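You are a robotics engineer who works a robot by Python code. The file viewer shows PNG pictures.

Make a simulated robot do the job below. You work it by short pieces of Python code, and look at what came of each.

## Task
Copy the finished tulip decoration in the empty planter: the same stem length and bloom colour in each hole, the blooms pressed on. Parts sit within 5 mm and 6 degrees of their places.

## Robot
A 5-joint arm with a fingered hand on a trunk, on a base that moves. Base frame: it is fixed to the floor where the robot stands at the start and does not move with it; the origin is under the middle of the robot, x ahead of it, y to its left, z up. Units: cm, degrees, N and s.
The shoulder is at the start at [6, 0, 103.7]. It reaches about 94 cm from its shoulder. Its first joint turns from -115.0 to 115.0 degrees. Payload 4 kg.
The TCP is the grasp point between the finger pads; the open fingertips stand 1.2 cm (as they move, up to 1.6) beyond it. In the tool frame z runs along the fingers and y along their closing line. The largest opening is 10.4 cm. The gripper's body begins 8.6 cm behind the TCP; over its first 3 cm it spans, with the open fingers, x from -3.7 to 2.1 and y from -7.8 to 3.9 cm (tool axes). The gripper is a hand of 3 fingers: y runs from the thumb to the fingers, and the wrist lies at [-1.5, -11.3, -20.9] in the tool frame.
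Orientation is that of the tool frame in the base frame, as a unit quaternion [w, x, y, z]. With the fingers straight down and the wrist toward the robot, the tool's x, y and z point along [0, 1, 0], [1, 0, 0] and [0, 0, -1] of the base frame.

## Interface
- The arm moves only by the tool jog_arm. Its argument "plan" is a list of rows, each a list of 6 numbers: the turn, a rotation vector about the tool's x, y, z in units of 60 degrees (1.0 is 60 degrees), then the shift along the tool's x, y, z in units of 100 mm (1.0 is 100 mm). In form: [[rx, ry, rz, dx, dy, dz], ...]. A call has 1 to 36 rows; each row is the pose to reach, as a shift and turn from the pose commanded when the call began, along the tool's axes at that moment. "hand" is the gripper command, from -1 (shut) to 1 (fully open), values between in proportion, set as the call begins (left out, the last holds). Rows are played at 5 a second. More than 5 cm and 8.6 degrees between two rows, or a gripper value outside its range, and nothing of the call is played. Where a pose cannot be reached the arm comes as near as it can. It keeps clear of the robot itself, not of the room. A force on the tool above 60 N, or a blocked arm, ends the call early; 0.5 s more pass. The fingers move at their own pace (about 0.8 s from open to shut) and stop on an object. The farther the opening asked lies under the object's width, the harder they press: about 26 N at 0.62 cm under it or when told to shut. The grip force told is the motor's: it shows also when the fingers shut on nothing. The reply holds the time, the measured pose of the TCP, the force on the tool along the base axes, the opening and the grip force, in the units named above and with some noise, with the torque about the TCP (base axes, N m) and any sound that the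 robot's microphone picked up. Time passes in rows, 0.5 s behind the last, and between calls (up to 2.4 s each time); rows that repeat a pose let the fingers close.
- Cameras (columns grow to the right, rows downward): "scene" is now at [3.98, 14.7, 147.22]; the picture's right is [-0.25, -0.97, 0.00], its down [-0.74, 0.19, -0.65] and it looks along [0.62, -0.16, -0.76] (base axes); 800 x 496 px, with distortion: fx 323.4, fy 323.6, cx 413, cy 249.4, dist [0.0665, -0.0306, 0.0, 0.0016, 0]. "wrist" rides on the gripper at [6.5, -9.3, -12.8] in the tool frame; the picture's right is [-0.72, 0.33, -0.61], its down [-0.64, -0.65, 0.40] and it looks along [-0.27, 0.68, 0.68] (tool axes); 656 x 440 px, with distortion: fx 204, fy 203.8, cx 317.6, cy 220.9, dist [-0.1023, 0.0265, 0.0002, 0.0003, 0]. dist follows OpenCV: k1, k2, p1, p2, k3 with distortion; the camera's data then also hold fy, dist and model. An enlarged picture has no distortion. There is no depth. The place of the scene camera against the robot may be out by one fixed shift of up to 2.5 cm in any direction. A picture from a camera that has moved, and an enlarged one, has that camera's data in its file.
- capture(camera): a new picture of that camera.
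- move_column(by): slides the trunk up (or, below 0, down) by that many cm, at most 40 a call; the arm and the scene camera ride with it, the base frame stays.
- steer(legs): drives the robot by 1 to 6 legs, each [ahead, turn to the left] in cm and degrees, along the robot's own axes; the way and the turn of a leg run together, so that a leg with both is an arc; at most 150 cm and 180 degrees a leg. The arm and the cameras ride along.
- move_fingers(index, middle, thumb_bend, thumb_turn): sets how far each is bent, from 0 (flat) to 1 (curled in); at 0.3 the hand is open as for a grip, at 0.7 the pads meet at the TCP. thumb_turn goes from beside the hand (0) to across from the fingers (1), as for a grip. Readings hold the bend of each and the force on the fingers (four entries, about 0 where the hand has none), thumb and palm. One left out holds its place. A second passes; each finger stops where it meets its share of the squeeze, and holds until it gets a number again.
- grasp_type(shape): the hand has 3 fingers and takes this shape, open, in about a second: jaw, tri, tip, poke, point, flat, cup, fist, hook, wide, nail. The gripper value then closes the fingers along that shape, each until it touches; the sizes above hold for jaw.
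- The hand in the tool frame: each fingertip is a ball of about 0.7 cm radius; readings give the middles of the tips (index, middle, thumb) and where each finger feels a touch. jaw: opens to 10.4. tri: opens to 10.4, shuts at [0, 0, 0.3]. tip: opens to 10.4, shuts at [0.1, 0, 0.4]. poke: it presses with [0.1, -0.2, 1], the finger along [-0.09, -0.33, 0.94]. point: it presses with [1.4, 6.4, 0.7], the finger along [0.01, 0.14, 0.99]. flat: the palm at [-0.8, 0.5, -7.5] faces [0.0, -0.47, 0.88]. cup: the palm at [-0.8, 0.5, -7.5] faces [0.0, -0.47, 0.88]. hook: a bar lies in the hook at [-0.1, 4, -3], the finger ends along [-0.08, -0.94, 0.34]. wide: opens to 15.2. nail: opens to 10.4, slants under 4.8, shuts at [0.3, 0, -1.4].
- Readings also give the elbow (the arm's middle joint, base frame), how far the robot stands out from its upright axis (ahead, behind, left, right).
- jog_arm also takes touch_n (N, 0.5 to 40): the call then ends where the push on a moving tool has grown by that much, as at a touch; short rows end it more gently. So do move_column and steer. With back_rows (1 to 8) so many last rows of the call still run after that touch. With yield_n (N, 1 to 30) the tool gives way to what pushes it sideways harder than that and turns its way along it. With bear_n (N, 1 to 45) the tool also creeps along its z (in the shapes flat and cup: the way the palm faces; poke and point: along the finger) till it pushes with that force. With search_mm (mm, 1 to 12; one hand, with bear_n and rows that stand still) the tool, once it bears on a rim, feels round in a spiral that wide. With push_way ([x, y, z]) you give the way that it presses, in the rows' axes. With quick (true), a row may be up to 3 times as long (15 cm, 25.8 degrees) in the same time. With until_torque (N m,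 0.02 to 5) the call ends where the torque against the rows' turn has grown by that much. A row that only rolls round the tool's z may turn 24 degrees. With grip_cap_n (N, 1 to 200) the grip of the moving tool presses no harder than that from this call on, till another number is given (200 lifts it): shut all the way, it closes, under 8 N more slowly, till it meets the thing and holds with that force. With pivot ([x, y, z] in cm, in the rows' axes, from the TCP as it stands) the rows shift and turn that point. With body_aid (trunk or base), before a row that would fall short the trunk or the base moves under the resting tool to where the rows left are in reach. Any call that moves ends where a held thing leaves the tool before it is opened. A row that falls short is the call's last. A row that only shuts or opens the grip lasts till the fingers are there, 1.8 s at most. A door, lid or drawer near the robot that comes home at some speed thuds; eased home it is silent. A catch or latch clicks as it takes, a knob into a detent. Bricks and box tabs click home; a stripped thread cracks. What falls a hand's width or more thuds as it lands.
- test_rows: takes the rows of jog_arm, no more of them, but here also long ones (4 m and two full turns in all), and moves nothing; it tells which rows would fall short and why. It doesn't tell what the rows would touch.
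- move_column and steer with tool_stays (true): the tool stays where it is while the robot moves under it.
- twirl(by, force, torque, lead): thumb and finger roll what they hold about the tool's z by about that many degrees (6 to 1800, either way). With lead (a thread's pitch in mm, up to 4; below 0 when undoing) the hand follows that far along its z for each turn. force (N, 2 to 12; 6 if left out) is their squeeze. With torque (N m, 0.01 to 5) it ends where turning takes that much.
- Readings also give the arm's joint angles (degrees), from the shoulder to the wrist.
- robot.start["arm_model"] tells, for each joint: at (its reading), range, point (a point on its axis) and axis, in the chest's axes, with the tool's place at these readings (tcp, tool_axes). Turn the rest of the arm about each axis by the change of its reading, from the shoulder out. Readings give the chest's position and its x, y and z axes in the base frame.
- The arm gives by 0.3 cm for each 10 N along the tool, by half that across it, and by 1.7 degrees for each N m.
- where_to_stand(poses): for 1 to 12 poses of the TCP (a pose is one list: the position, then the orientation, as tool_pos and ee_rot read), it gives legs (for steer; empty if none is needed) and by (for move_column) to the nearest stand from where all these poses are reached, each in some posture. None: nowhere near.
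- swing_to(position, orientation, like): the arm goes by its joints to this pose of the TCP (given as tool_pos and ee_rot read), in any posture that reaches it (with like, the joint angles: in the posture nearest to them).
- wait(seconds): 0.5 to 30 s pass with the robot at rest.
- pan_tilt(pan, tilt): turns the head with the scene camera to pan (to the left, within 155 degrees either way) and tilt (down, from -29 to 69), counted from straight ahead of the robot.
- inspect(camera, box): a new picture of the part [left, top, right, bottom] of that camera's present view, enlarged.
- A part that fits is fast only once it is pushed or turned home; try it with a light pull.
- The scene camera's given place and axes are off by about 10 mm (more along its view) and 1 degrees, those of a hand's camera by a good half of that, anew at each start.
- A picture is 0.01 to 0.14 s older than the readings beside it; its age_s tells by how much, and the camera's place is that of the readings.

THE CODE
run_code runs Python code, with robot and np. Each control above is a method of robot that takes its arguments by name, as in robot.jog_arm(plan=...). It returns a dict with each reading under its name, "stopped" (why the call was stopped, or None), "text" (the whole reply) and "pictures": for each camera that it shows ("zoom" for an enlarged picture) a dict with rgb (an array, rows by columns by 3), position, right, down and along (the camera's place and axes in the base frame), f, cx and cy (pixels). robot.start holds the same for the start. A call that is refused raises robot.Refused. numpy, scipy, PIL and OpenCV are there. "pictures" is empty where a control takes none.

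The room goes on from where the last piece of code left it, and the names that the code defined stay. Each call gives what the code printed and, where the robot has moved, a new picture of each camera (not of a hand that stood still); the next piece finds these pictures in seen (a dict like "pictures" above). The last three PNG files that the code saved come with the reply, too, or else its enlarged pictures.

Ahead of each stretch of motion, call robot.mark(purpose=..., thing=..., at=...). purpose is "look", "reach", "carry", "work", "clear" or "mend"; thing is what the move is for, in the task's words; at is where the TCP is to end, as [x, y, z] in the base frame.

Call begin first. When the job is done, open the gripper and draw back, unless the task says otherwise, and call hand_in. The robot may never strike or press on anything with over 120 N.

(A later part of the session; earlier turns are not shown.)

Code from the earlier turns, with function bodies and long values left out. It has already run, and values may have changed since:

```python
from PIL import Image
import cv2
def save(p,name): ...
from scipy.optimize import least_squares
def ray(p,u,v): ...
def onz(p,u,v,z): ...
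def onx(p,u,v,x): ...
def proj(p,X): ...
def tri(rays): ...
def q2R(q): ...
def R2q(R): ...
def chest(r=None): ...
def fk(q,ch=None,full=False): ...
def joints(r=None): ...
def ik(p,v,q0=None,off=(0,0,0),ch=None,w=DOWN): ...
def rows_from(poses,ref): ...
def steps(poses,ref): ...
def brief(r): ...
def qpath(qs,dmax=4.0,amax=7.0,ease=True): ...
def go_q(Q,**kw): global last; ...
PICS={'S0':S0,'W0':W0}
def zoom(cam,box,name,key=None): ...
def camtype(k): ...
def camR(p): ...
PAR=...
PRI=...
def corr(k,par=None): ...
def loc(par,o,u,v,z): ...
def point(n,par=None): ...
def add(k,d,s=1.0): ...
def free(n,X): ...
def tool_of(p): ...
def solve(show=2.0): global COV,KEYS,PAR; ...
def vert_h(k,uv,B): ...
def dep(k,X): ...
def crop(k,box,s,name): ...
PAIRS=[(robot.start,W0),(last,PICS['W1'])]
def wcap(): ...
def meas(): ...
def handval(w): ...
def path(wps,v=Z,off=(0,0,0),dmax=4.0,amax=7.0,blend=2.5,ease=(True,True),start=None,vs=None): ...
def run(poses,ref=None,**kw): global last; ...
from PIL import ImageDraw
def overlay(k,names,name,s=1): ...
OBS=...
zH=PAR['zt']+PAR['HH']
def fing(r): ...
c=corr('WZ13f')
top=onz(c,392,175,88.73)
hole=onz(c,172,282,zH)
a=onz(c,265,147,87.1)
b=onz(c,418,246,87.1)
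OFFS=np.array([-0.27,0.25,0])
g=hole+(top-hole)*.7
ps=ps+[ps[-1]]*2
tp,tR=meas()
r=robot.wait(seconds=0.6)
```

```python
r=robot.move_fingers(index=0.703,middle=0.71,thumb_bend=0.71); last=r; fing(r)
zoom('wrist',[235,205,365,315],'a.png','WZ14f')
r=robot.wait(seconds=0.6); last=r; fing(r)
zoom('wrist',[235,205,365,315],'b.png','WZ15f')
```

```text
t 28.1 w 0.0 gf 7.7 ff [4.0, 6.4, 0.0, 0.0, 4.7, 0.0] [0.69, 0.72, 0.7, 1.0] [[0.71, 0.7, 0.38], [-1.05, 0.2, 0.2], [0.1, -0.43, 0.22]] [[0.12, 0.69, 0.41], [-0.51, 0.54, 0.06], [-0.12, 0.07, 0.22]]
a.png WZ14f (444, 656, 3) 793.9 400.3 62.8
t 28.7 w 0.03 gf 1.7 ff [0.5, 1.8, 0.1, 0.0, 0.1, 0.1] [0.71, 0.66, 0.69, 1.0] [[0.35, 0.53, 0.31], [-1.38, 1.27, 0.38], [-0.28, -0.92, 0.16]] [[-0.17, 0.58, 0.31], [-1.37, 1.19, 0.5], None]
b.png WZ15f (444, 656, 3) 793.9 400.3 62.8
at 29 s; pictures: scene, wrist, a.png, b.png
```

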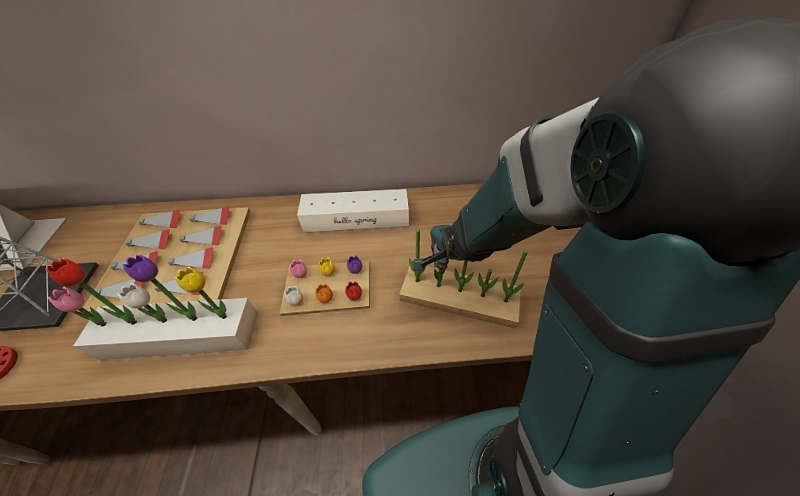

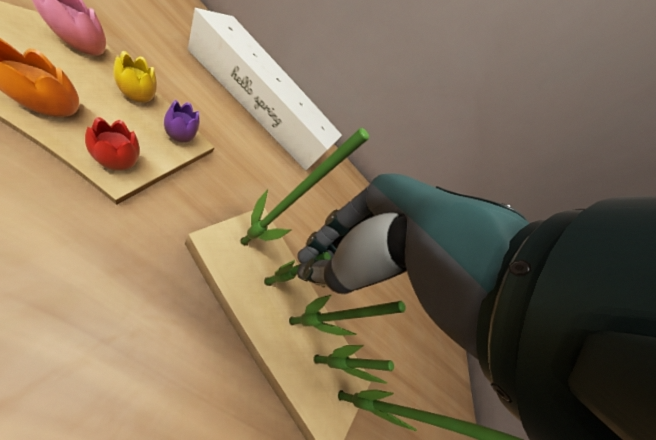

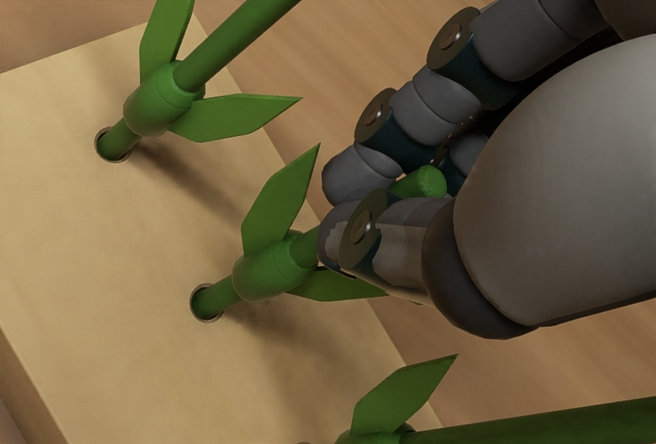

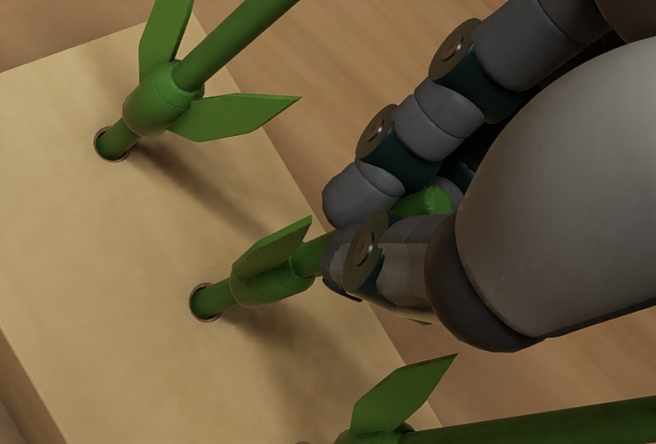

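```python
r=robot.wait(seconds=0.5); last=r; fing(r); print(r['text'])
zoom('wrist',[235,205,365,315],'a.png','WZ16f')
zoom('scene',[395,222,528,330],'b.png','Z16')
```

```text
t 29.5 w 0.38 gf 2.8 ff [1.0, 1.4, 0.1, 0.0, 1.8, 0.0] [0.63, 0.71, 0.73, 1.0] [[0.72, 1.44, 0.48], [-0.95, 0.35, 0.31], [0.0, -0.16, 0.07]] [[0.33, 1.06, 0.48], [-0.5, 0.6, 0.1], [-0.21, 0.42, 0.22]]
clock: 29.5
tool_pos: [47.04, -2.56, 87.56]
ee_rot: [0.0, 0.742, 0.67, 0.002]
ft_force: [-0.6, 0.3, -0.1]
mean force: [0.25, -0.16, 0.32]
moment: [-0.02, 0.0, 0.0]
grip_width: 0.38
grip_force: 2.8
shape: fingers
bend: [0.63, 0.71, 0.73, 1.0]
finger forces: [1.0, 1.4, 0.1, 0.0, 1.8, 0.0]
fingertips: [[0.72, 1.44, 0.48], [-0.95, 0.35, 0.31], [0.0, -0.16, 0.07]]
touch: [[0.33, 1.06, 0.48], [-0.5, 0.6, 0.1], [-0.21, 0.42, 0.22]]
joint angles: [5.7, 7.6, 0.0, 141.4, 0.0, -6.0, 0.4]
elbow: [13.9, -0.56, 136.6]
trunk travel left (down, up): [-55.0, 44.0]
robot x, y, heading: [-0.33, -0.09, 0.1]
stands out: [51.5, 28.6, 32.6, 32.6]
chest position: [-0.11, -0.05, 103.74]
chest axes: [[1.0, 0.0, 0.0], [0.0, 1.0, -0.0001], [0.0, 0.0001, 1.0]]
head pan, tilt: [-14.7, 49.7]
a.png WZ16f (444, 656, 3) 793.9 400.3 62.8
b.png Z16 (499, 800, 3) 1500.1 177.7 126.9
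at 30 s; pictures: scene, wrist, a.png, b.png
```

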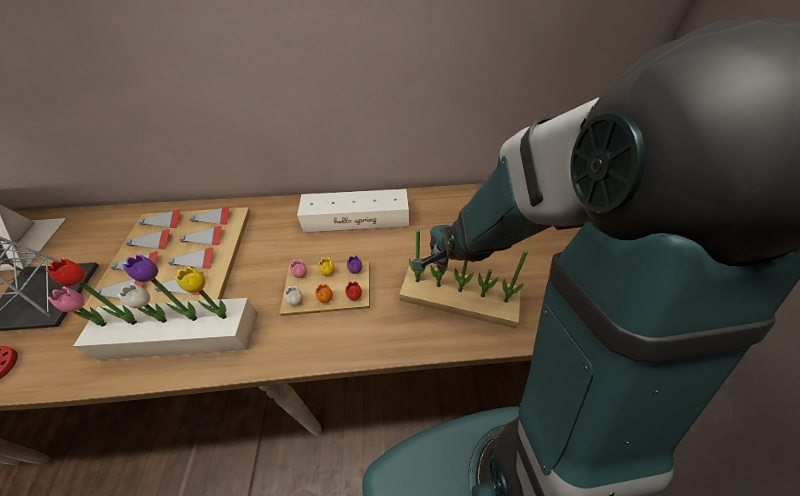

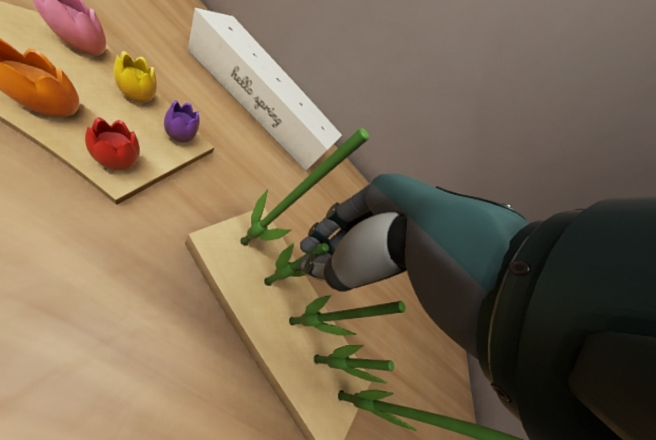

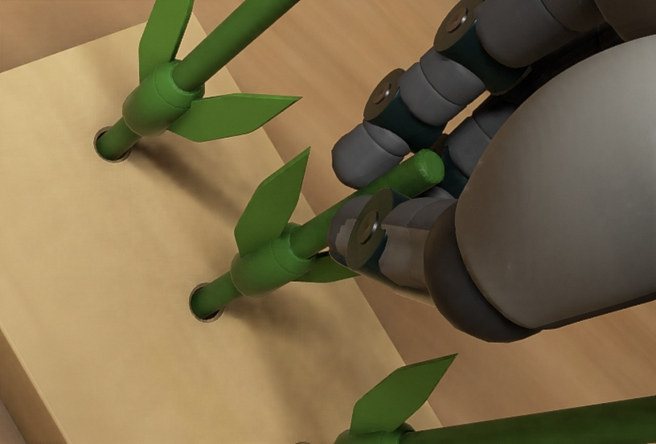

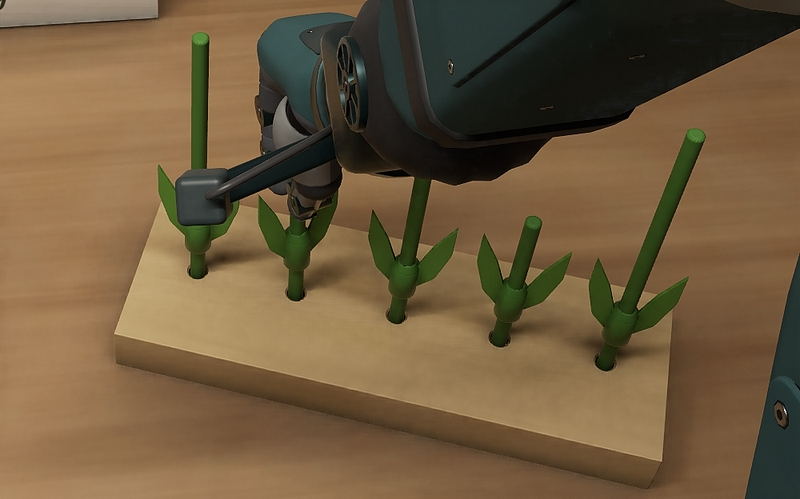

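```python
r=robot.jog_arm(plan=[[0,0,0,0,0,0]]*2,hand=handval(1.0),grip_cap_n=2.5); last=r; fing(r)
zoom('wrist',[235,205,365,315],'a.png','WZ17f')
r=robot.jog_arm(plan=[[0,0,0,0,0,0]]*3,hand=-1,grip_cap_n=2.5); last=r; fing(r)
for i in range(4):
    r=robot.wait(seconds=0.5); last=r; fing(r)
zoom('wrist',[235,205,365,315],'b.png','WZ18f')
```

```text
t 31.0 w 0.85 gf 0.1 ff [0.0, 0.1, 0.0, 0.0, 0.0, 0.0] [0.65, 0.66, 0.66, 1.0] [[0.61, 1.23, 0.43], [-1.04, 1.27, 0.4], [0.05, -1.22, 0.29]] None
a.png WZ17f (444, 656, 3) 793.9 400.3 62.8
t 32.4 w 0.0 gf 2.3 ff [1.7, 2.5, 0.0, 0.0, 2.3, 0.0] [0.71, 0.7, 0.7, 1.0] [[0.55, 0.19, 0.39], [-1.07, 0.73, 0.37], [-0.04, -0.69, 0.37]] [[0.05, 0.19, 0.28], [-0.67, 0.44, 0.39], [-0.11, -0.07, 0.35]]
t 32.9 w 0.0 gf 2.2 ff [1.8, 2.5, 0.1, 0.0, 2.2, 0.0] [0.71, 0.7, 0.7, 1.0] [[0.55, 0.19, 0.39], [-1.07, 0.73, 0.37], [-0.04, -0.69, 0.37]] [[0.13, 0.15, 0.37], [-0.64, 0.41, 0.39], [-0.11, -0.13, 0.27]]
t 33.4 w 0.0 gf 2.2 ff [1.7, 2.5, 0.0, 0.0, 2.1, 0.0] [0.71, 0.7, 0.7, 1.0] [[0.55, 0.19, 0.39], [-1.07, 0.73, 0.37], [-0.04, -0.69, 0.37]] [[0.1, 0.26, 0.38], [-0.79, 0.34, 0.38], [-0.04, -0.05, 0.29]]
t 33.9 w 0.0 gf 2.4 ff [1.7, 2.6, 0.0, 0.0, 2.2, 0.1] [0.71, 0.7, 0.7, 1.0] [[0.55, 0.19, 0.39], [-1.07, 0.73, 0.37], [-0.04, -0.69, 0.37]] [[0.1, 0.28, 0.32], [-0.69, 0.37, 0.38], [-0.05, -0.16, 0.36]]
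t 34.4 w 0.0 gf 2.5 ff [1.5, 2.4, 0.0, 0.0, 2.2, 0.1] [0.71, 0.7, 0.7, 1.0] [[0.55, 0.19, 0.39], [-1.07, 0.73, 0.37], [-0.04, -0.69, 0.37]] [[0.03, 0.21, 0.29], [-0.71, 0.38, 0.42], [-0.19, -0.14, 0.25]]
b.png WZ18f (444, 656, 3) 793.9 400.3 62.8
at 34 s; pictures: scene, wrist, a.png, b.png
```

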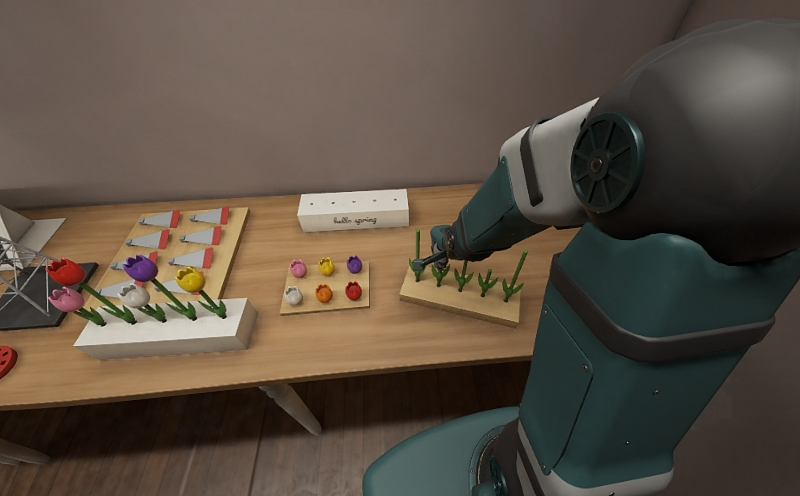

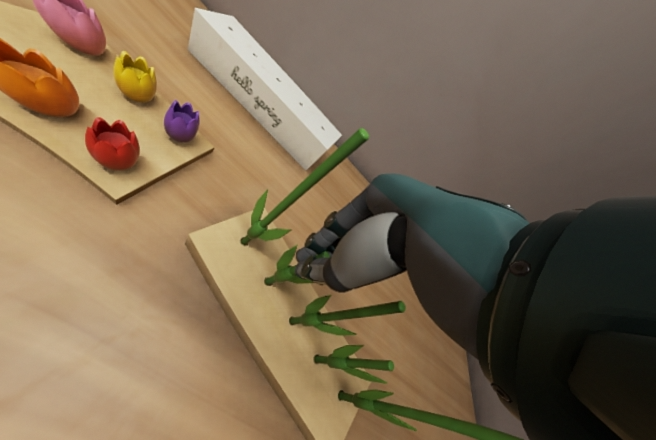

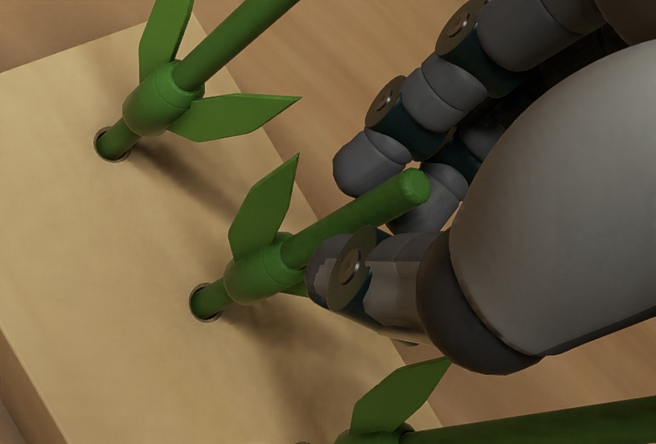

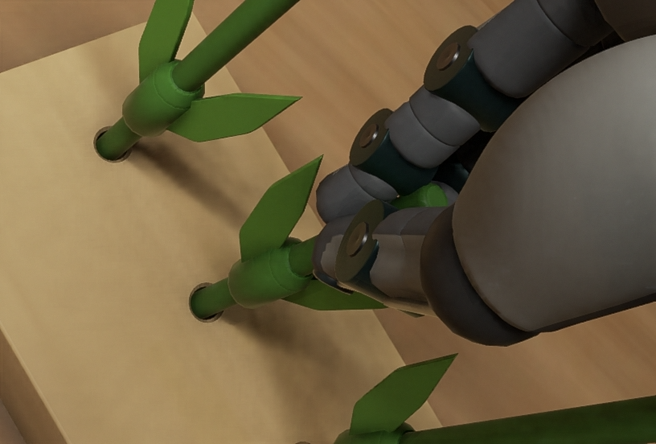

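```python
tp,tR=meas(); PICK2=(tp.copy(),tR.copy()); print(tp)
robot.mark(purpose='carry',thing='short stem',at=[78.4,13.1,90.0])
ps=path([tp+[0,0,6.5]],dmax=1.5)
r=run(ps); fing(r)
zoom('wrist',[215,205,355,325],'a.png','WZ19f')
zoom('scene',[395,212,528,320],'b.png','Z19')
```

```text
[46.991 -2.741 87.535]
t 36.3 stopped None | pos [47.03, -2.59, 93.99] F [-0.9, 0.1, -0.2] M [-0.02, 0.01, 0.01] w 0.0 gf 2.2 q [  5.8  -2.4 138.1   7.1   0.2] ff [1.7, 2.5, 0.0, 0.0, 2.2, 0.1]
  meas [47.007 -2.713 94.   ] miss [ 0.016  0.028 -0.035] rot miss [-0.004 -0.061 -0.163]
t 36.3 w 0.0 gf 2.2 ff [1.7, 2.5, 0.0, 0.0, 2.2, 0.1] [0.71, 0.7, 0.7, 1.0] [[0.55, 0.19, 0.39], [-1.07, 0.73, 0.37], [-0.04, -0.69, 0.37]] [[0.1, 0.17, 0.25], [-0.69, 0.38, 0.42], [-0.05, -0.13, 0.28]]
a.png WZ19f (444, 656, 3) 718.6 450.2 57.6
b.png Z19 (499, 800, 3) 1500.1 177.7 172.9
at 36 s; pictures: scene, wrist, a.png, b.png
```

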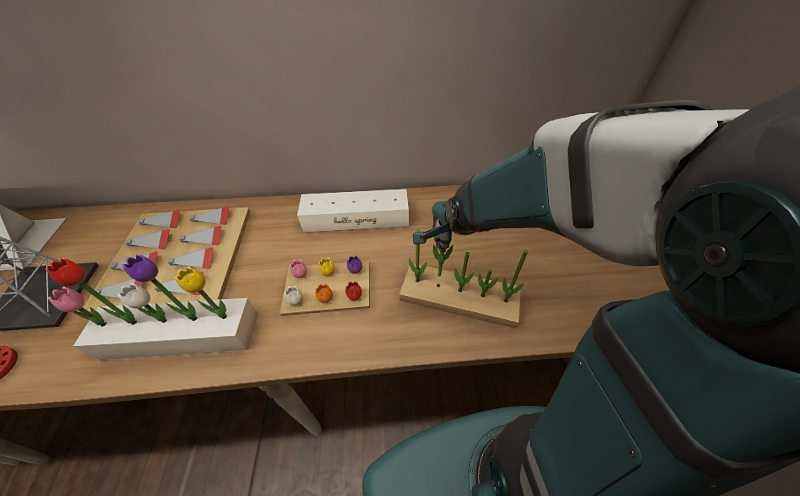

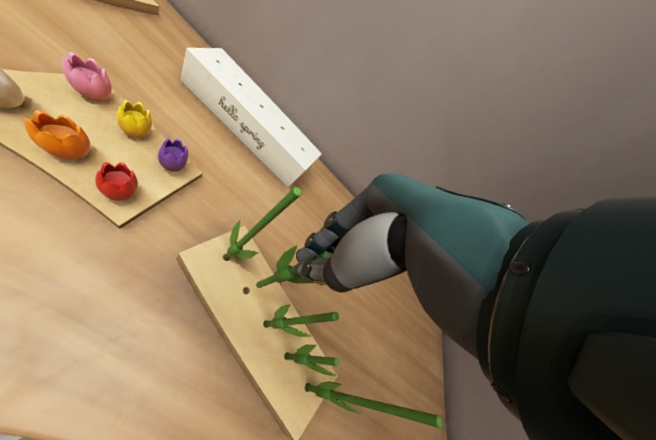

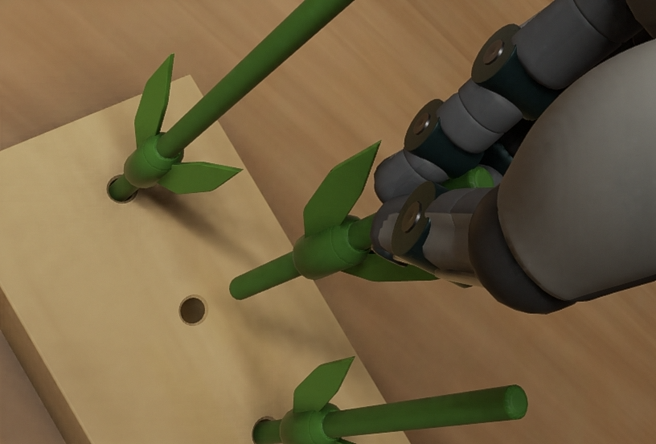

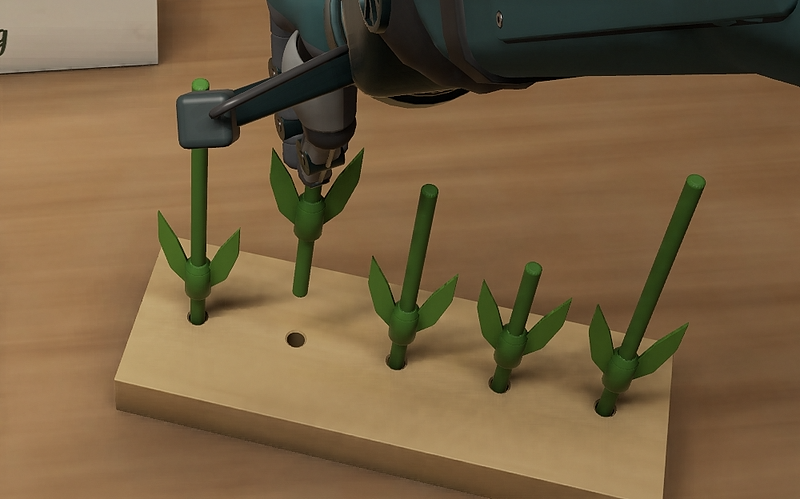

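```python
def greenmask(rgb):
    a=np.asarray(rgb).astype(float); return (a[...,1]-0.5*(a[...,0]+a[...,2]))/(a.sum(-1)/3+10)*1.0-np.maximum(0,(a[...,0]-a[...,1]))/(a.sum(-1)/3+10)*3
def intool(X,T=None):
    tp,tR=T or meas(); return tR.T@(np.array(X)-tp)
T19=meas()
X,e=tri([ray(corr('WZ19f'),240,289),ray(corr('Z19'),300.5,290)]); print('tip',X,e,intool(X))
X2,e=tri([ray(corr('WZ19f'),380,141),ray(corr('Z19'),273,148)]); print('leaf',X2,e,intool(X2))
b=onz(corr('Z19'),364,148,X2[2]); print(b,intool((b+X2)/2),np.degrees(np.arctan2(*(X2-b)[1::-1]))-90)
X,e=tri([ray(corr('WZ19f'),192.5,310),ray(corr('Z19'),296,339)]); print('hole',X,e)
crop('WZ19f',(170,220,350,340),5,'a.png'); crop('Z19',(250,220,360,360),6,'b.png')
```

```text
tip [46.821 -2.787 83.55 ] [0.05665261858751904, 0.05665261858751062] [-0.093 -0.188 10.449]
leaf [47.929 -1.207 93.707] [0.04177140895224845, 0.04177140895224994] [1.594 0.761 0.294]
[46.898 -5.277 93.707] [-0.483  0.459  0.293] -14.228502918380485
hole [46.883 -2.845 79.028] [0.05320689431863387, 0.05320689431863883]
at 36 s; pictures: a.png, b.png
```

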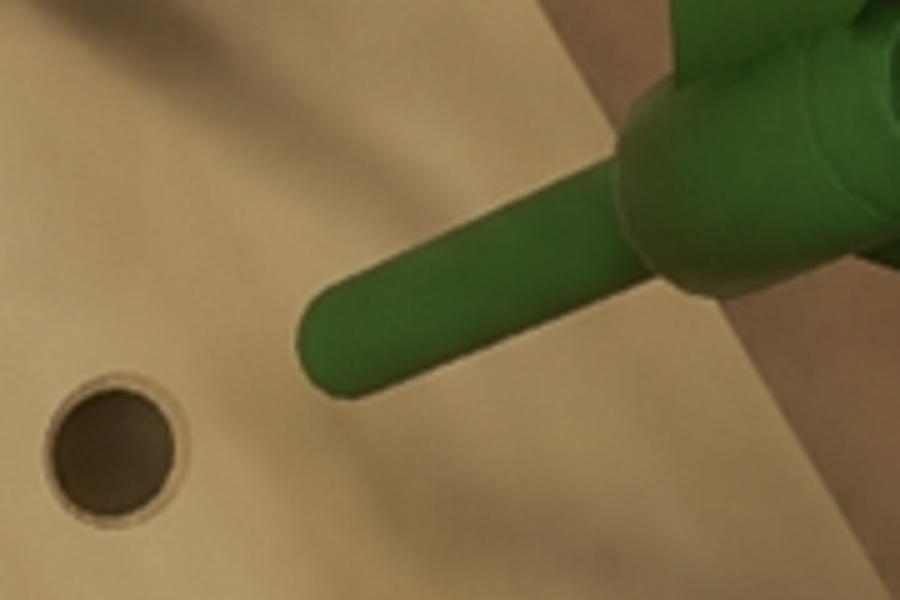

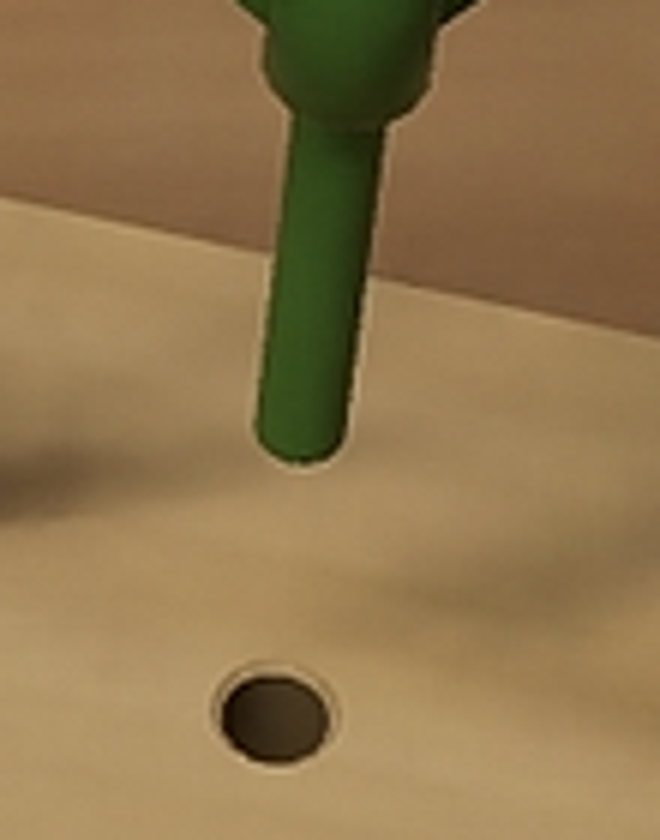

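```python
TIP=np.array([-0.17,0.06,10.74]); GRIP=np.array([-0.3,0.25,0.38]); V=TIP-GRIP
h=point('E.h3')
ps=path([[50,-3,86],[59,-0.5,87],[h[0]-1.5,h[1]-1,87],h+[0,0,1.6]],v=V,off=TIP,dmax=3.2,blend=[2,5,2.5])
for (p,R),q in zip(ps,path.Q): print(p+R@TIP,q)
r=run(ps); fing(r)
zoom('wrist',[215,215,325,325],'a.png','WZ20f')
zoom('scene',[290,150,423,240],'b.png','Z20')
zoom('wrist',[140,170,400,420],'c.png','WZ20p')
```

```text
[47.996 -2.925 84.132] [  5.615  -2.002 136.247   8.373  -0.383]
[49.88  -2.881 85.589] [  5.182  -1.067 132.491  10.68   -0.986]
[52.821 -2.216 86.313] [  4.01    2.58  126.974  12.385  -1.176]
[55.783 -1.353 86.632] [  2.783   6.724 121.327  13.888  -1.176]
[58.659 -0.215 86.858] [  1.396  10.793 115.649  15.497  -1.176]
[61.401  1.233 86.976] [ -0.167  14.788 109.999  17.152  -1.176]
[64.002  2.927 87.   ] [ -1.829  18.734 104.336  18.869  -1.177]
[66.564  4.681 87.   ] [-3.404 22.761 98.359 20.82  -1.177]
[69.124  6.435 87.   ] [-4.846 26.948 91.902 23.089 -1.177]
[71.684  8.189 87.   ] [-6.169 31.361 84.857 25.722 -1.177]
[74.243  9.942 87.   ] [-7.387 36.095 77.047 28.798 -1.177]
[76.775 11.673 86.658] [-8.497 41.419 68.55  31.971 -1.178]
[78.087 12.557 85.224] [-9.029 45.021 64.621 32.298 -1.178]
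[78.591 12.893 84.326] [-9.225 46.631 63.244 32.065 -1.178]
t 39.6 stopped None | pos [78.3, 13.49, 95.25] F [0.7, -0.1, 0.0] M [-0.03, 0.0, 0.0] w 0.0 gf 2.6 q [-9.5 46.2 63.7 32.  -1.2] ff [1.8, 2.7, 0.0, 0.0, 2.3, 0.0]
  meas [78.199 13.353 95.16 ] miss [-0.086  0.205  0.1  ] rot miss [-0.093 -0.091  0.247]
t 39.6 w 0.0 gf 2.6 ff [1.8, 2.7, 0.0, 0.0, 2.3, 0.0] [0.71, 0.7, 0.7, 1.0] [[0.55, 0.19, 0.39], [-1.07, 0.73, 0.37], [-0.04, -0.69, 0.37]] [[0.14, 0.21, 0.32], [-0.68, 0.4, 0.42], [-0.11, -0.12, 0.31]]
a.png WZ20f (444, 656, 3) 782.7 520.4 23.2
b.png Z20 (499, 800, 3) 1806.9 713.0 551.3
c.png WZ20p (444, 656, 3) 328.1 413.7 88.6
at 40 s; pictures: scene, wrist, a.png, b.png, c.png
```

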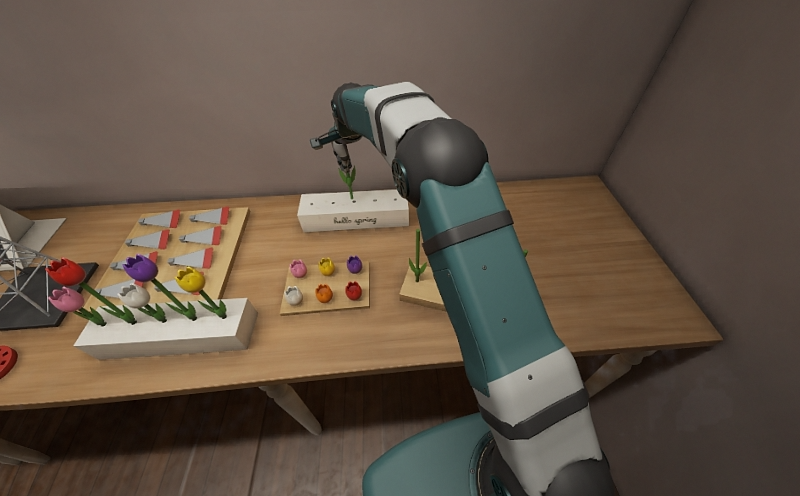

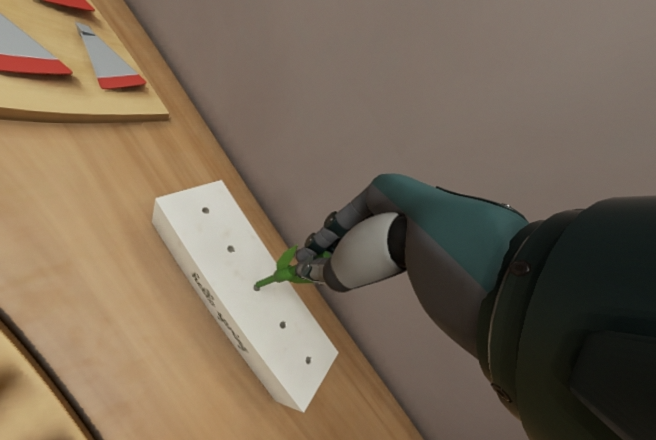

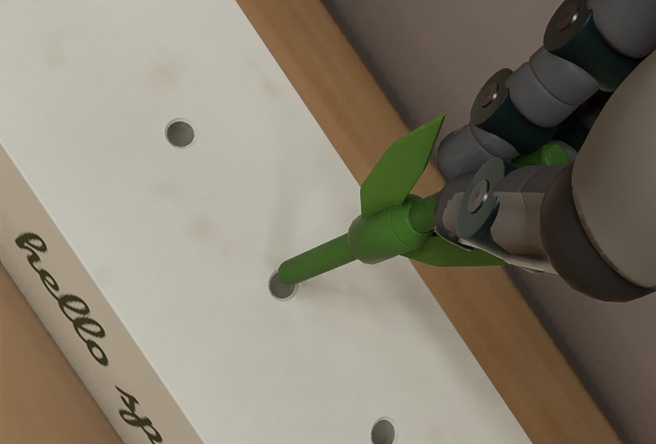

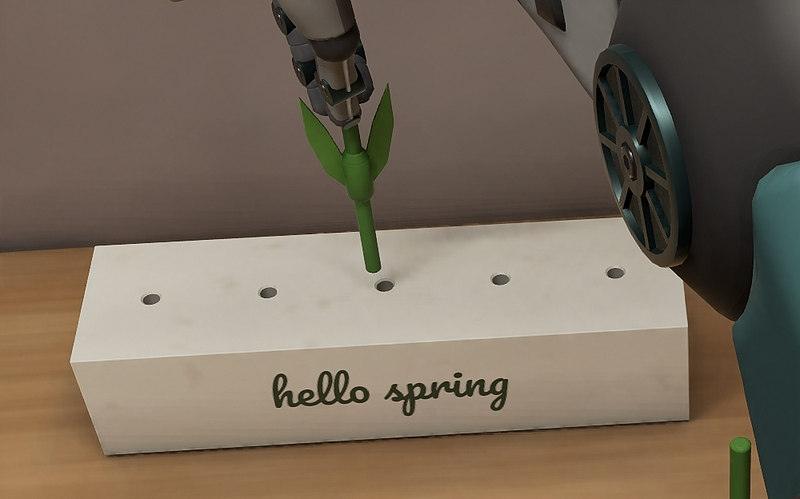

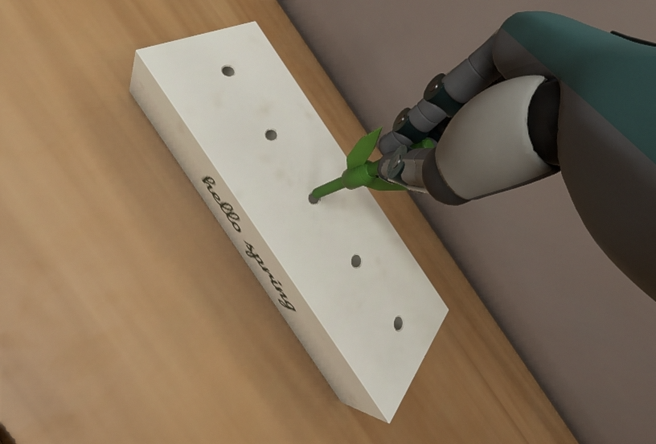

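```python
from scipy import ndimage as ndi
def darkc(k,uv,R=22):
    a=np.asarray(PICS[k]['rgb']).astype(float).mean(-1); u,v=int(round(uv[0])),int(round(uv[1])); y0,x0=max(0,v-R),max(0,u-R)
    s=a[y0:v+R+1,x0:u+R+1]; bg=np.percentile(s,80); fg=np.percentile(s[v-y0-2:v-y0+3,u-x0-2:u-x0+3],70)
    w=np.clip((bg-s)/(bg-fg)*2-.6,0,1); lab,n=ndi.label(w>.2); m=ndi.binary_dilation(lab==lab[v-y0,u-x0]); w=w*m
    yy,xx=np.mgrid[:s.shape[0],:s.shape[1]]; return np.array([(w*xx).sum()/w.sum()+x0,(w*yy).sum()/w.sum()+y0])
def addholes(k,d,s=.5,R=22):
    for i,uv in d.items():
        c=darkc(k,uv,R); print(k,i,c,end='; '); OBS.append((k,'E.h%d'%i,c,s))
    print()
addholes('WZ20f',{2:(180,133)},.8); addholes('WZ20p',{1:(228,71),2:(271,135),4:(356,261),5:(398,323)},.5,12)
addholes('Z20',{1:(151,299),2:(267,293),3:(385,286),4:(500,279),5:(615,273)},.7,13)
add('WZ20p',{'E.flt':(136,50),'E.blt':(255,22),'E.flb':(130,88),'E.brt':(448,309),'E.frt':(388,423)},1.2)
add('WZ20f',{'E.h3':(283,285.5)},1.2)
# per-view pose noise of the wrist camera, shared by the pictures of one stop
def vkey(p): return tuple(np.round(np.array(p['position']),2))
VIEWS={}
_corr=corr
def corr(k,par=None):
    par=par or PAR; q=_corr(k,par); n=VIEWS.get(vkey(PICS[k] if isinstance(k,str) else k[1]))
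    if n: q['position']=q['position']+np.array([par[n+c] for c in 'xyz'])
    return q
def regviews():
    for k in {o[0] for o in OBS}:
        if camtype(k)=='w' and vkey(PICS[k]) not in VIEWS:
            n='v%d'%len(VIEWS); VIEWS[vkey(PICS[k])]=n
            for c in 'xyz': PAR[n+c]=0.; PRI[n+c]=(0,.06)
regviews(); solve(2.5)
for n in ['E.h%d'%i for i in range(1,6)]: print(n,point(n))
crop('WZ20f',(250,240,340,310),10,'a.png'); crop('Z20',(345,240,415,305),10,'b.png')
```

```text
WZ20f 2 [179.525 133.718]; 
WZ20p 1 [227.459  70.742]; WZ20p 2 [270.489 134.579]; WZ20p 4 [355.587 260.788]; WZ20p 5 [397.649 323.13 ]; 
Z20 1 [150.665 299.003]; Z20 2 [267.931 292.392]; Z20 3 [384.255 285.596]; Z20 4 [500.014 279.418]; Z20 5 [614.906 272.914]; 
rms 0.6428033321753637
sr0=0.12(0.08)  sr1=0.09(0.10)  sr2=0.22(0.07)  st0=-0.26(0.13)  st1=0.29(0.11)  st2=2.06(0.12)  wr0=-0.13(0.08)  wr1=0.23(0.09)  wr2=-0.18(0.06)  wt0=0.39(0.05)  wt1=-0.17(0.05)  wt2=-0.37(0.16)  zt=75.93(0.18)  Ex=78.71(0.16)  Ey=12.80(0.08)  Ea=-10.21(0.10)  Mx=51.25(0.15)  My=56.51(0.10)  Ma=-11.34(0.13)  L=30.99(0.07)  Wd=8.91(0.04)  H=6.76(0.04)  sp=6.01(0.01)  Tx=55.47(0.13)  Ty=23.69(0.06)  Ta=-9.55(0.13)  TL=20.98(0.07)  TW=13.87(0.06)  TH=1.05(0.08)  Hx=44.14(0.10)  Hy=-7.68(0.08)  Ha=-29.60(0.12)  HL=28.10(0.09)  HW=9.89(0.07)  HH=2.81(0.08)  Hs=5.44(0.02)  Ho=0.04(0.04)  @s1x=49.66(0.12)  @s1y=1.73(0.07)  @s1z=96.77(0.16)  @s2x=46.92(0.11)  @s2y=-2.97(0.08)  @s2z=88.81(0.17)  @s3x=44.23(0.11)  @s3y=-7.66(0.09)  @s3z=92.84(0.16)  @s4x=41.53(0.11)  @s4y=-12.37(0.11)  @s4z=88.82(0.19)  @s5x=38.86(0.10)  @s5y=-17.03(0.12)  @s5z=96.87(0.15)  v0x=-0.01(0.05)  v0y=-0.07(0.05)  v0z=0.02(0.05)  v1x=0.01(0.04)  v1y=0.01(0.04)  v1z=-0.03(0.04)  v2x=-0.05(0.04)  v2y=0.01(0.04)  v2z=0.01(0.04)  v3x=0.02(0.06)  v3y=0.04(0.06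)  v3z=-0.00(0.06)  v4x=-0.01(0.05)  v4y=0.03(0.05)  v4z=0.01(0.05)
    Zmodel M.brb [757. 273.] [0.781 4.775]
    Zmodel M.flb [238. 428.] [-4.869  0.042]
E.h1 [80.838 24.62  82.691]
E.h2 [79.773 18.709 82.691]
E.h3 [78.708 12.797 82.691]
E.h4 [77.643  6.886 82.691]
E.h5 [76.578  0.974 82.691]
at 40 s; pictures: a.png, b.png
```

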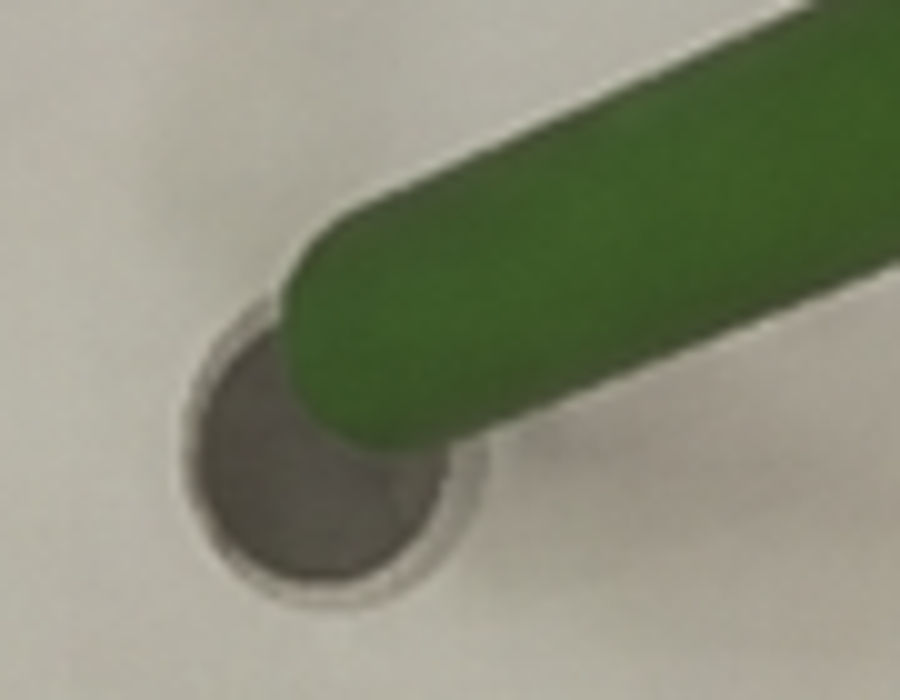

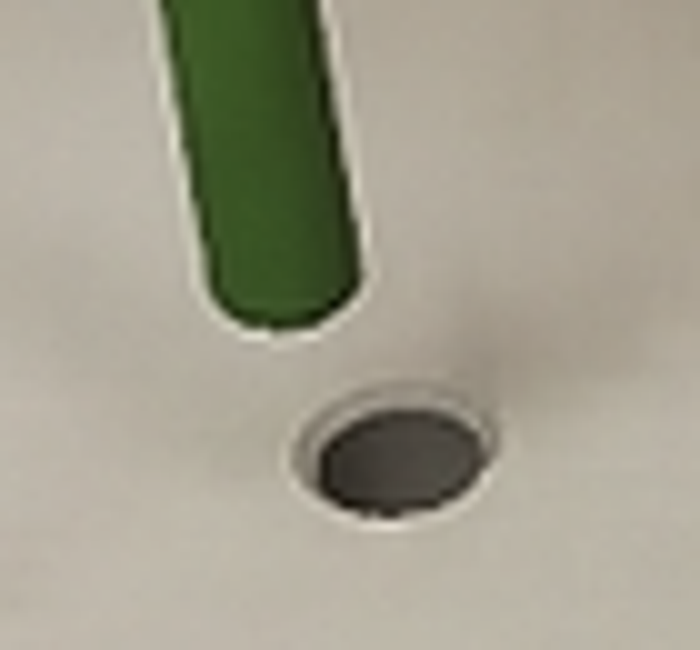

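```python
from scipy.spatial import ConvexHull
def circle3(C,n,r,m=32):
    n=n/np.linalg.norm(n); a=np.cross(n,[1,0,0]); a/=np.linalg.norm(a); b=np.cross(n,a); t=np.linspace(0,2*np.pi,m,endpoint=False)
    return C+r*(np.outer(np.cos(t),a)+np.outer(np.sin(t),b))
def hulld(pts,poly):
    E=ConvexHull(poly).equations; return (pts@E[:,:2].T+E[:,2]).max(1)
def green_edges(k):
    a=np.asarray(PICS[k]['rgb']).astype(np.float32); g=(a[...,1]-a[...,0])/(a[...,1]+a[...,0]+10)
    s=4; G=cv2.resize(cv2.GaussianBlur(g,(0,0),.6),None,fx=s,fy=s,interpolation=cv2.INTER_CUBIC)
    cs,_=cv2.findContours((G>0.07).astype(np.uint8),cv2.RETR_LIST,cv2.CHAIN_APPROX_NONE)
    return (np.vstack([c[:,0] for c in cs if len(c)>60])+.5)/s-.5
def shift_cam(k,X,uv):
    """camera k, its principal point shifted so that X falls on uv"""
    c=corr(k); d=np.array(uv)-proj(c,X)[0]; c['cx']+=d[0]; c['cy']+=d[1]; return c
def fit_end(cams,T0,ax0,length=3.0,prior=None,name=None,gate=(10,5,3)):
    """cams: {key:camera}; end centre T and axis (pointing from the end into the stem)"""
    ax0=np.array(ax0,float)/np.linalg.norm(ax0); sg=np.sign(ax0[2])
    x=np.r_[T0,ax0[0]/abs(ax0[2]),ax0[1]/abs(ax0[2]),np.zeros(len(cams))]; E={k:green_edges(k) for k in cams}
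    def geo(x): a=np.array([x[3],x[4],sg]); return x[:3],a/np.linalg.norm(a)
    def poly(c,x,L): T,a=geo(x); return proj(c,np.vstack([circle3(T,a,.34),circle3(T+.06*a,a,.4),circle3(T+L*a,a,.4)]))
    for g in gate:
        sel={}
        for k,c in cams.items():
            T,a=geo(x); u0,u1=proj(c,[T,T+length*a]); d=(u1-u0); t=(E[k]-u0)@d/(d@d)
            sel[k]=E[k][(np.abs(hulld(E[k],poly(c,x,8)))<g)&(t<1)][::2]
        def f(x):
            r=[(hulld(sel[k],poly(c,x,8))-x[5+i])*np.sqrt(30/len(sel[k]))/.4 for i,(k,c) in enumerate(cams.items())]
            return np.r_[np.concatenate(r),x[5:]/1.,(x[:3]-T0)/2.,(x[3:5]-ax0[:2])/.2,prior(*geo(x)) if prior else []]
        s=least_squares(f,x,loss='soft_l1'); x=s.x
    if name:
        ims=[]
        for k,c in cams.items():
            T,a=geo(x); u=proj(c,T+a*length*.4)[0]; b=[int(u[0]-70),int(u[1]-70)]; im=Image.fromarray(np.asarray(PICS[k]['rgb']).astype(np.uint8)).crop((b[0],b[1],b[0]+140,b[1]+140)).resize((700,700),Image.BICUBIC); d=ImageDraw.Draw(im)
            pl=poly(c,x,length); pl=pl[ConvexHull(pl).vertices]; d.line([tuple((p-b+.5)*5) for p in np.vstack([pl,pl[:1]])],fill=(255,0,255),width=1); ims.append(np.array(im))
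        Image.fromarray(np.hstack(ims)).save(name)
    sd=np.sqrt(np.diag(np.linalg.pinv(s.jac.T@s.jac)))
    print('fit n',[len(v) for v in sel.values()],'rms',round(float(np.sqrt(np.mean(s.fun**2))),2),'edge bias',x[5:],'sd',sd[:5])
    return geo(x)
h=point('E.h3'); tp,tR=meas()
cams={'WZ20f':shift_cam('WZ20f',h+[0,0,.08],(283.0,284.2)),'Z20':shift_cam('Z20',h+[0,0,.08],(384.2,284.5))}
for k,c in cams.items(): print(k,c['cx']-PICS[k]['cx'],c['cy']-PICS[k]['cy'])
T,a=fit_end(cams,tp+tR@TIP,[0,0,1],name='a.png'); print('end - hole',T-h,'axis',a,'in tool',intool(T),-tR.T@a)
```

```text
WZ20f 0.6880890417604633 0.2515154793811689
Z20 -0.10839461397472405 -0.016585873713893307
fit n [245, 215] rms 0.16 edge bias [-1.705 -0.87 ] sd [0.013 0.006 0.021 0.009 0.004]
end - hole [-0.262  0.418  1.467] axis [ 0.009 -0.014  1.   ] in tool [-0.021  0.002 11.005] [ 0.03  -0.026  0.999]
at 40 s; pictures: a.png
```

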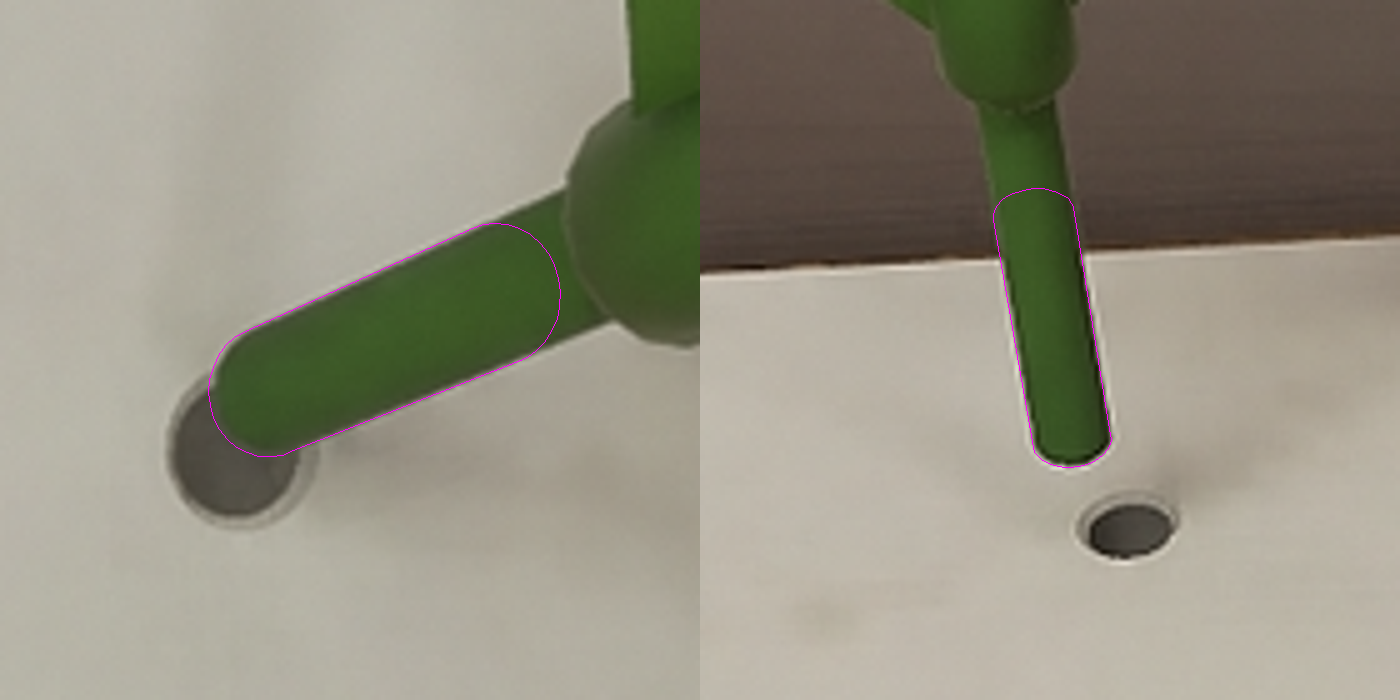

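```python
TIP=intool(T); V=0.5*(V/np.linalg.norm(V)-tR.T@a)
ps=path([h+[0,0,.8],h+[0,0,.33]],v=V,off=TIP,dmax=.6,blend=.3)
for (p,R),q in zip(ps,path.Q): print(p+R@TIP-h,q)
r=run(ps); fing(r)
N=[20]
def look_hole(i,T0,ax0=(0,0,1),name='a.png',others=None):
    """end of the held stem against hole i, each camera tied to the other holes that it sees"""
    N[0]+=1; kw,ks='WZ%df'%N[0],'Z%d'%N[0]; h=point('E.h%d'%i)
    w=wcap(); u=proj(corr(('w',w)),h)[0]; zoom('wrist',[int(u[0]-55),int(u[1]-52),int(u[0]+55),int(u[1]+52)],'b.png',kw)
    zoom('scene',[290,150,423,240],'c.png',ks)
    cams={}
    for k in (kw,ks):
        c=corr(k); ds=[]
        for j in (others or [j for j in range(1,6) if j!=i]):
            uv=proj(c,point('E.h%d'%j))[0]; H,W=PICS[k]['rgb'].shape[:2]
            if 18<uv[0]<W-18 and 18<uv[1]<H-18:
                d=darkc(k,uv,17 if k==kw else 13)-uv
                if np.abs(d).max()<6: ds.append(d)
        print(k,'hole residuals',np.array(ds).round(1).tolist())
        if ds: d=np.mean(ds,0); c['cx']+=d[0]; c['cy']+=d[1]
        cams[k]=c
    T,a=fit_end(cams,T0,ax0,name=name); tp,tR=meas(); print('end - hole',T-h,'axis',a,'in tool',intool(T),-tR.T@a)
    return T,a
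tp,tR=meas(); print('expected',tp+tR@TIP-h); T,a=look_hole(3,tp+tR@TIP)
```

```text
[-0.187  0.298  1.275] [-9.322 46.656 63.406 31.767 -1.527]
[-0.051  0.081  0.912] [-9.184 46.969 63.471 31.303 -1.849]
[-0.     0.     0.528] [-9.132 47.223 63.662 30.826 -1.969]
[-0.   -0.    0.33] [-9.132 47.333 63.794 30.584 -1.969]
t 40.9 stopped None | pos [78.3, 13.22, 94.07] F [-0.1, -0.1, -0.1] M [0.0, 0.01, 0.0] w 0.0 gf 2.8 q [-9.2 47.  64.1 30.8 -1.4] ff [1.7, 2.6, 0.0, 0.0, 2.2, 0.0]
  meas [78.391 13.05  94.077] miss [-0.026  0.049  0.056] rot miss [ 0.276  0.274 -0.369]
t 40.9 w 0.0 gf 2.8 ff [1.7, 2.6, 0.0, 0.0, 2.2, 0.0] [0.71, 0.7, 0.7, 1.0] [[0.55, 0.19, 0.39], [-1.07, 0.73, 0.37], [-0.04, -0.69, 0.37]] [[0.08, 0.2, 0.28], [-0.66, 0.48, 0.4], [-0.04, -0.17, 0.24]]
expected [-0.08   0.1    0.384]
b.png WZ21f (444, 656, 3) 811.6 584.1 -48.4
c.png Z21 (499, 800, 3) 1806.9 713.0 551.3
WZ21f hole residuals [[0.4, -1.9], [0.6, -1.9]]
Z21 hole residuals [[-0.6, 0.2], [-0.6, 0.1], [-0.1, -0.1], [-0.1, -0.3]]
fit n [254, 211] rms 0.16 edge bias [-1.733 -0.824] sd [0.013 0.006 0.022 0.009 0.004]
end - hole [-0.086  0.024  0.33 ] axis [ 0.011 -0.012  1.   ] in tool [-0.094 -0.019 11.06 ] [ 0.029 -0.028  0.999]
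at 41 s; pictures: scene, wrist, b.png, c.png, a.png
```

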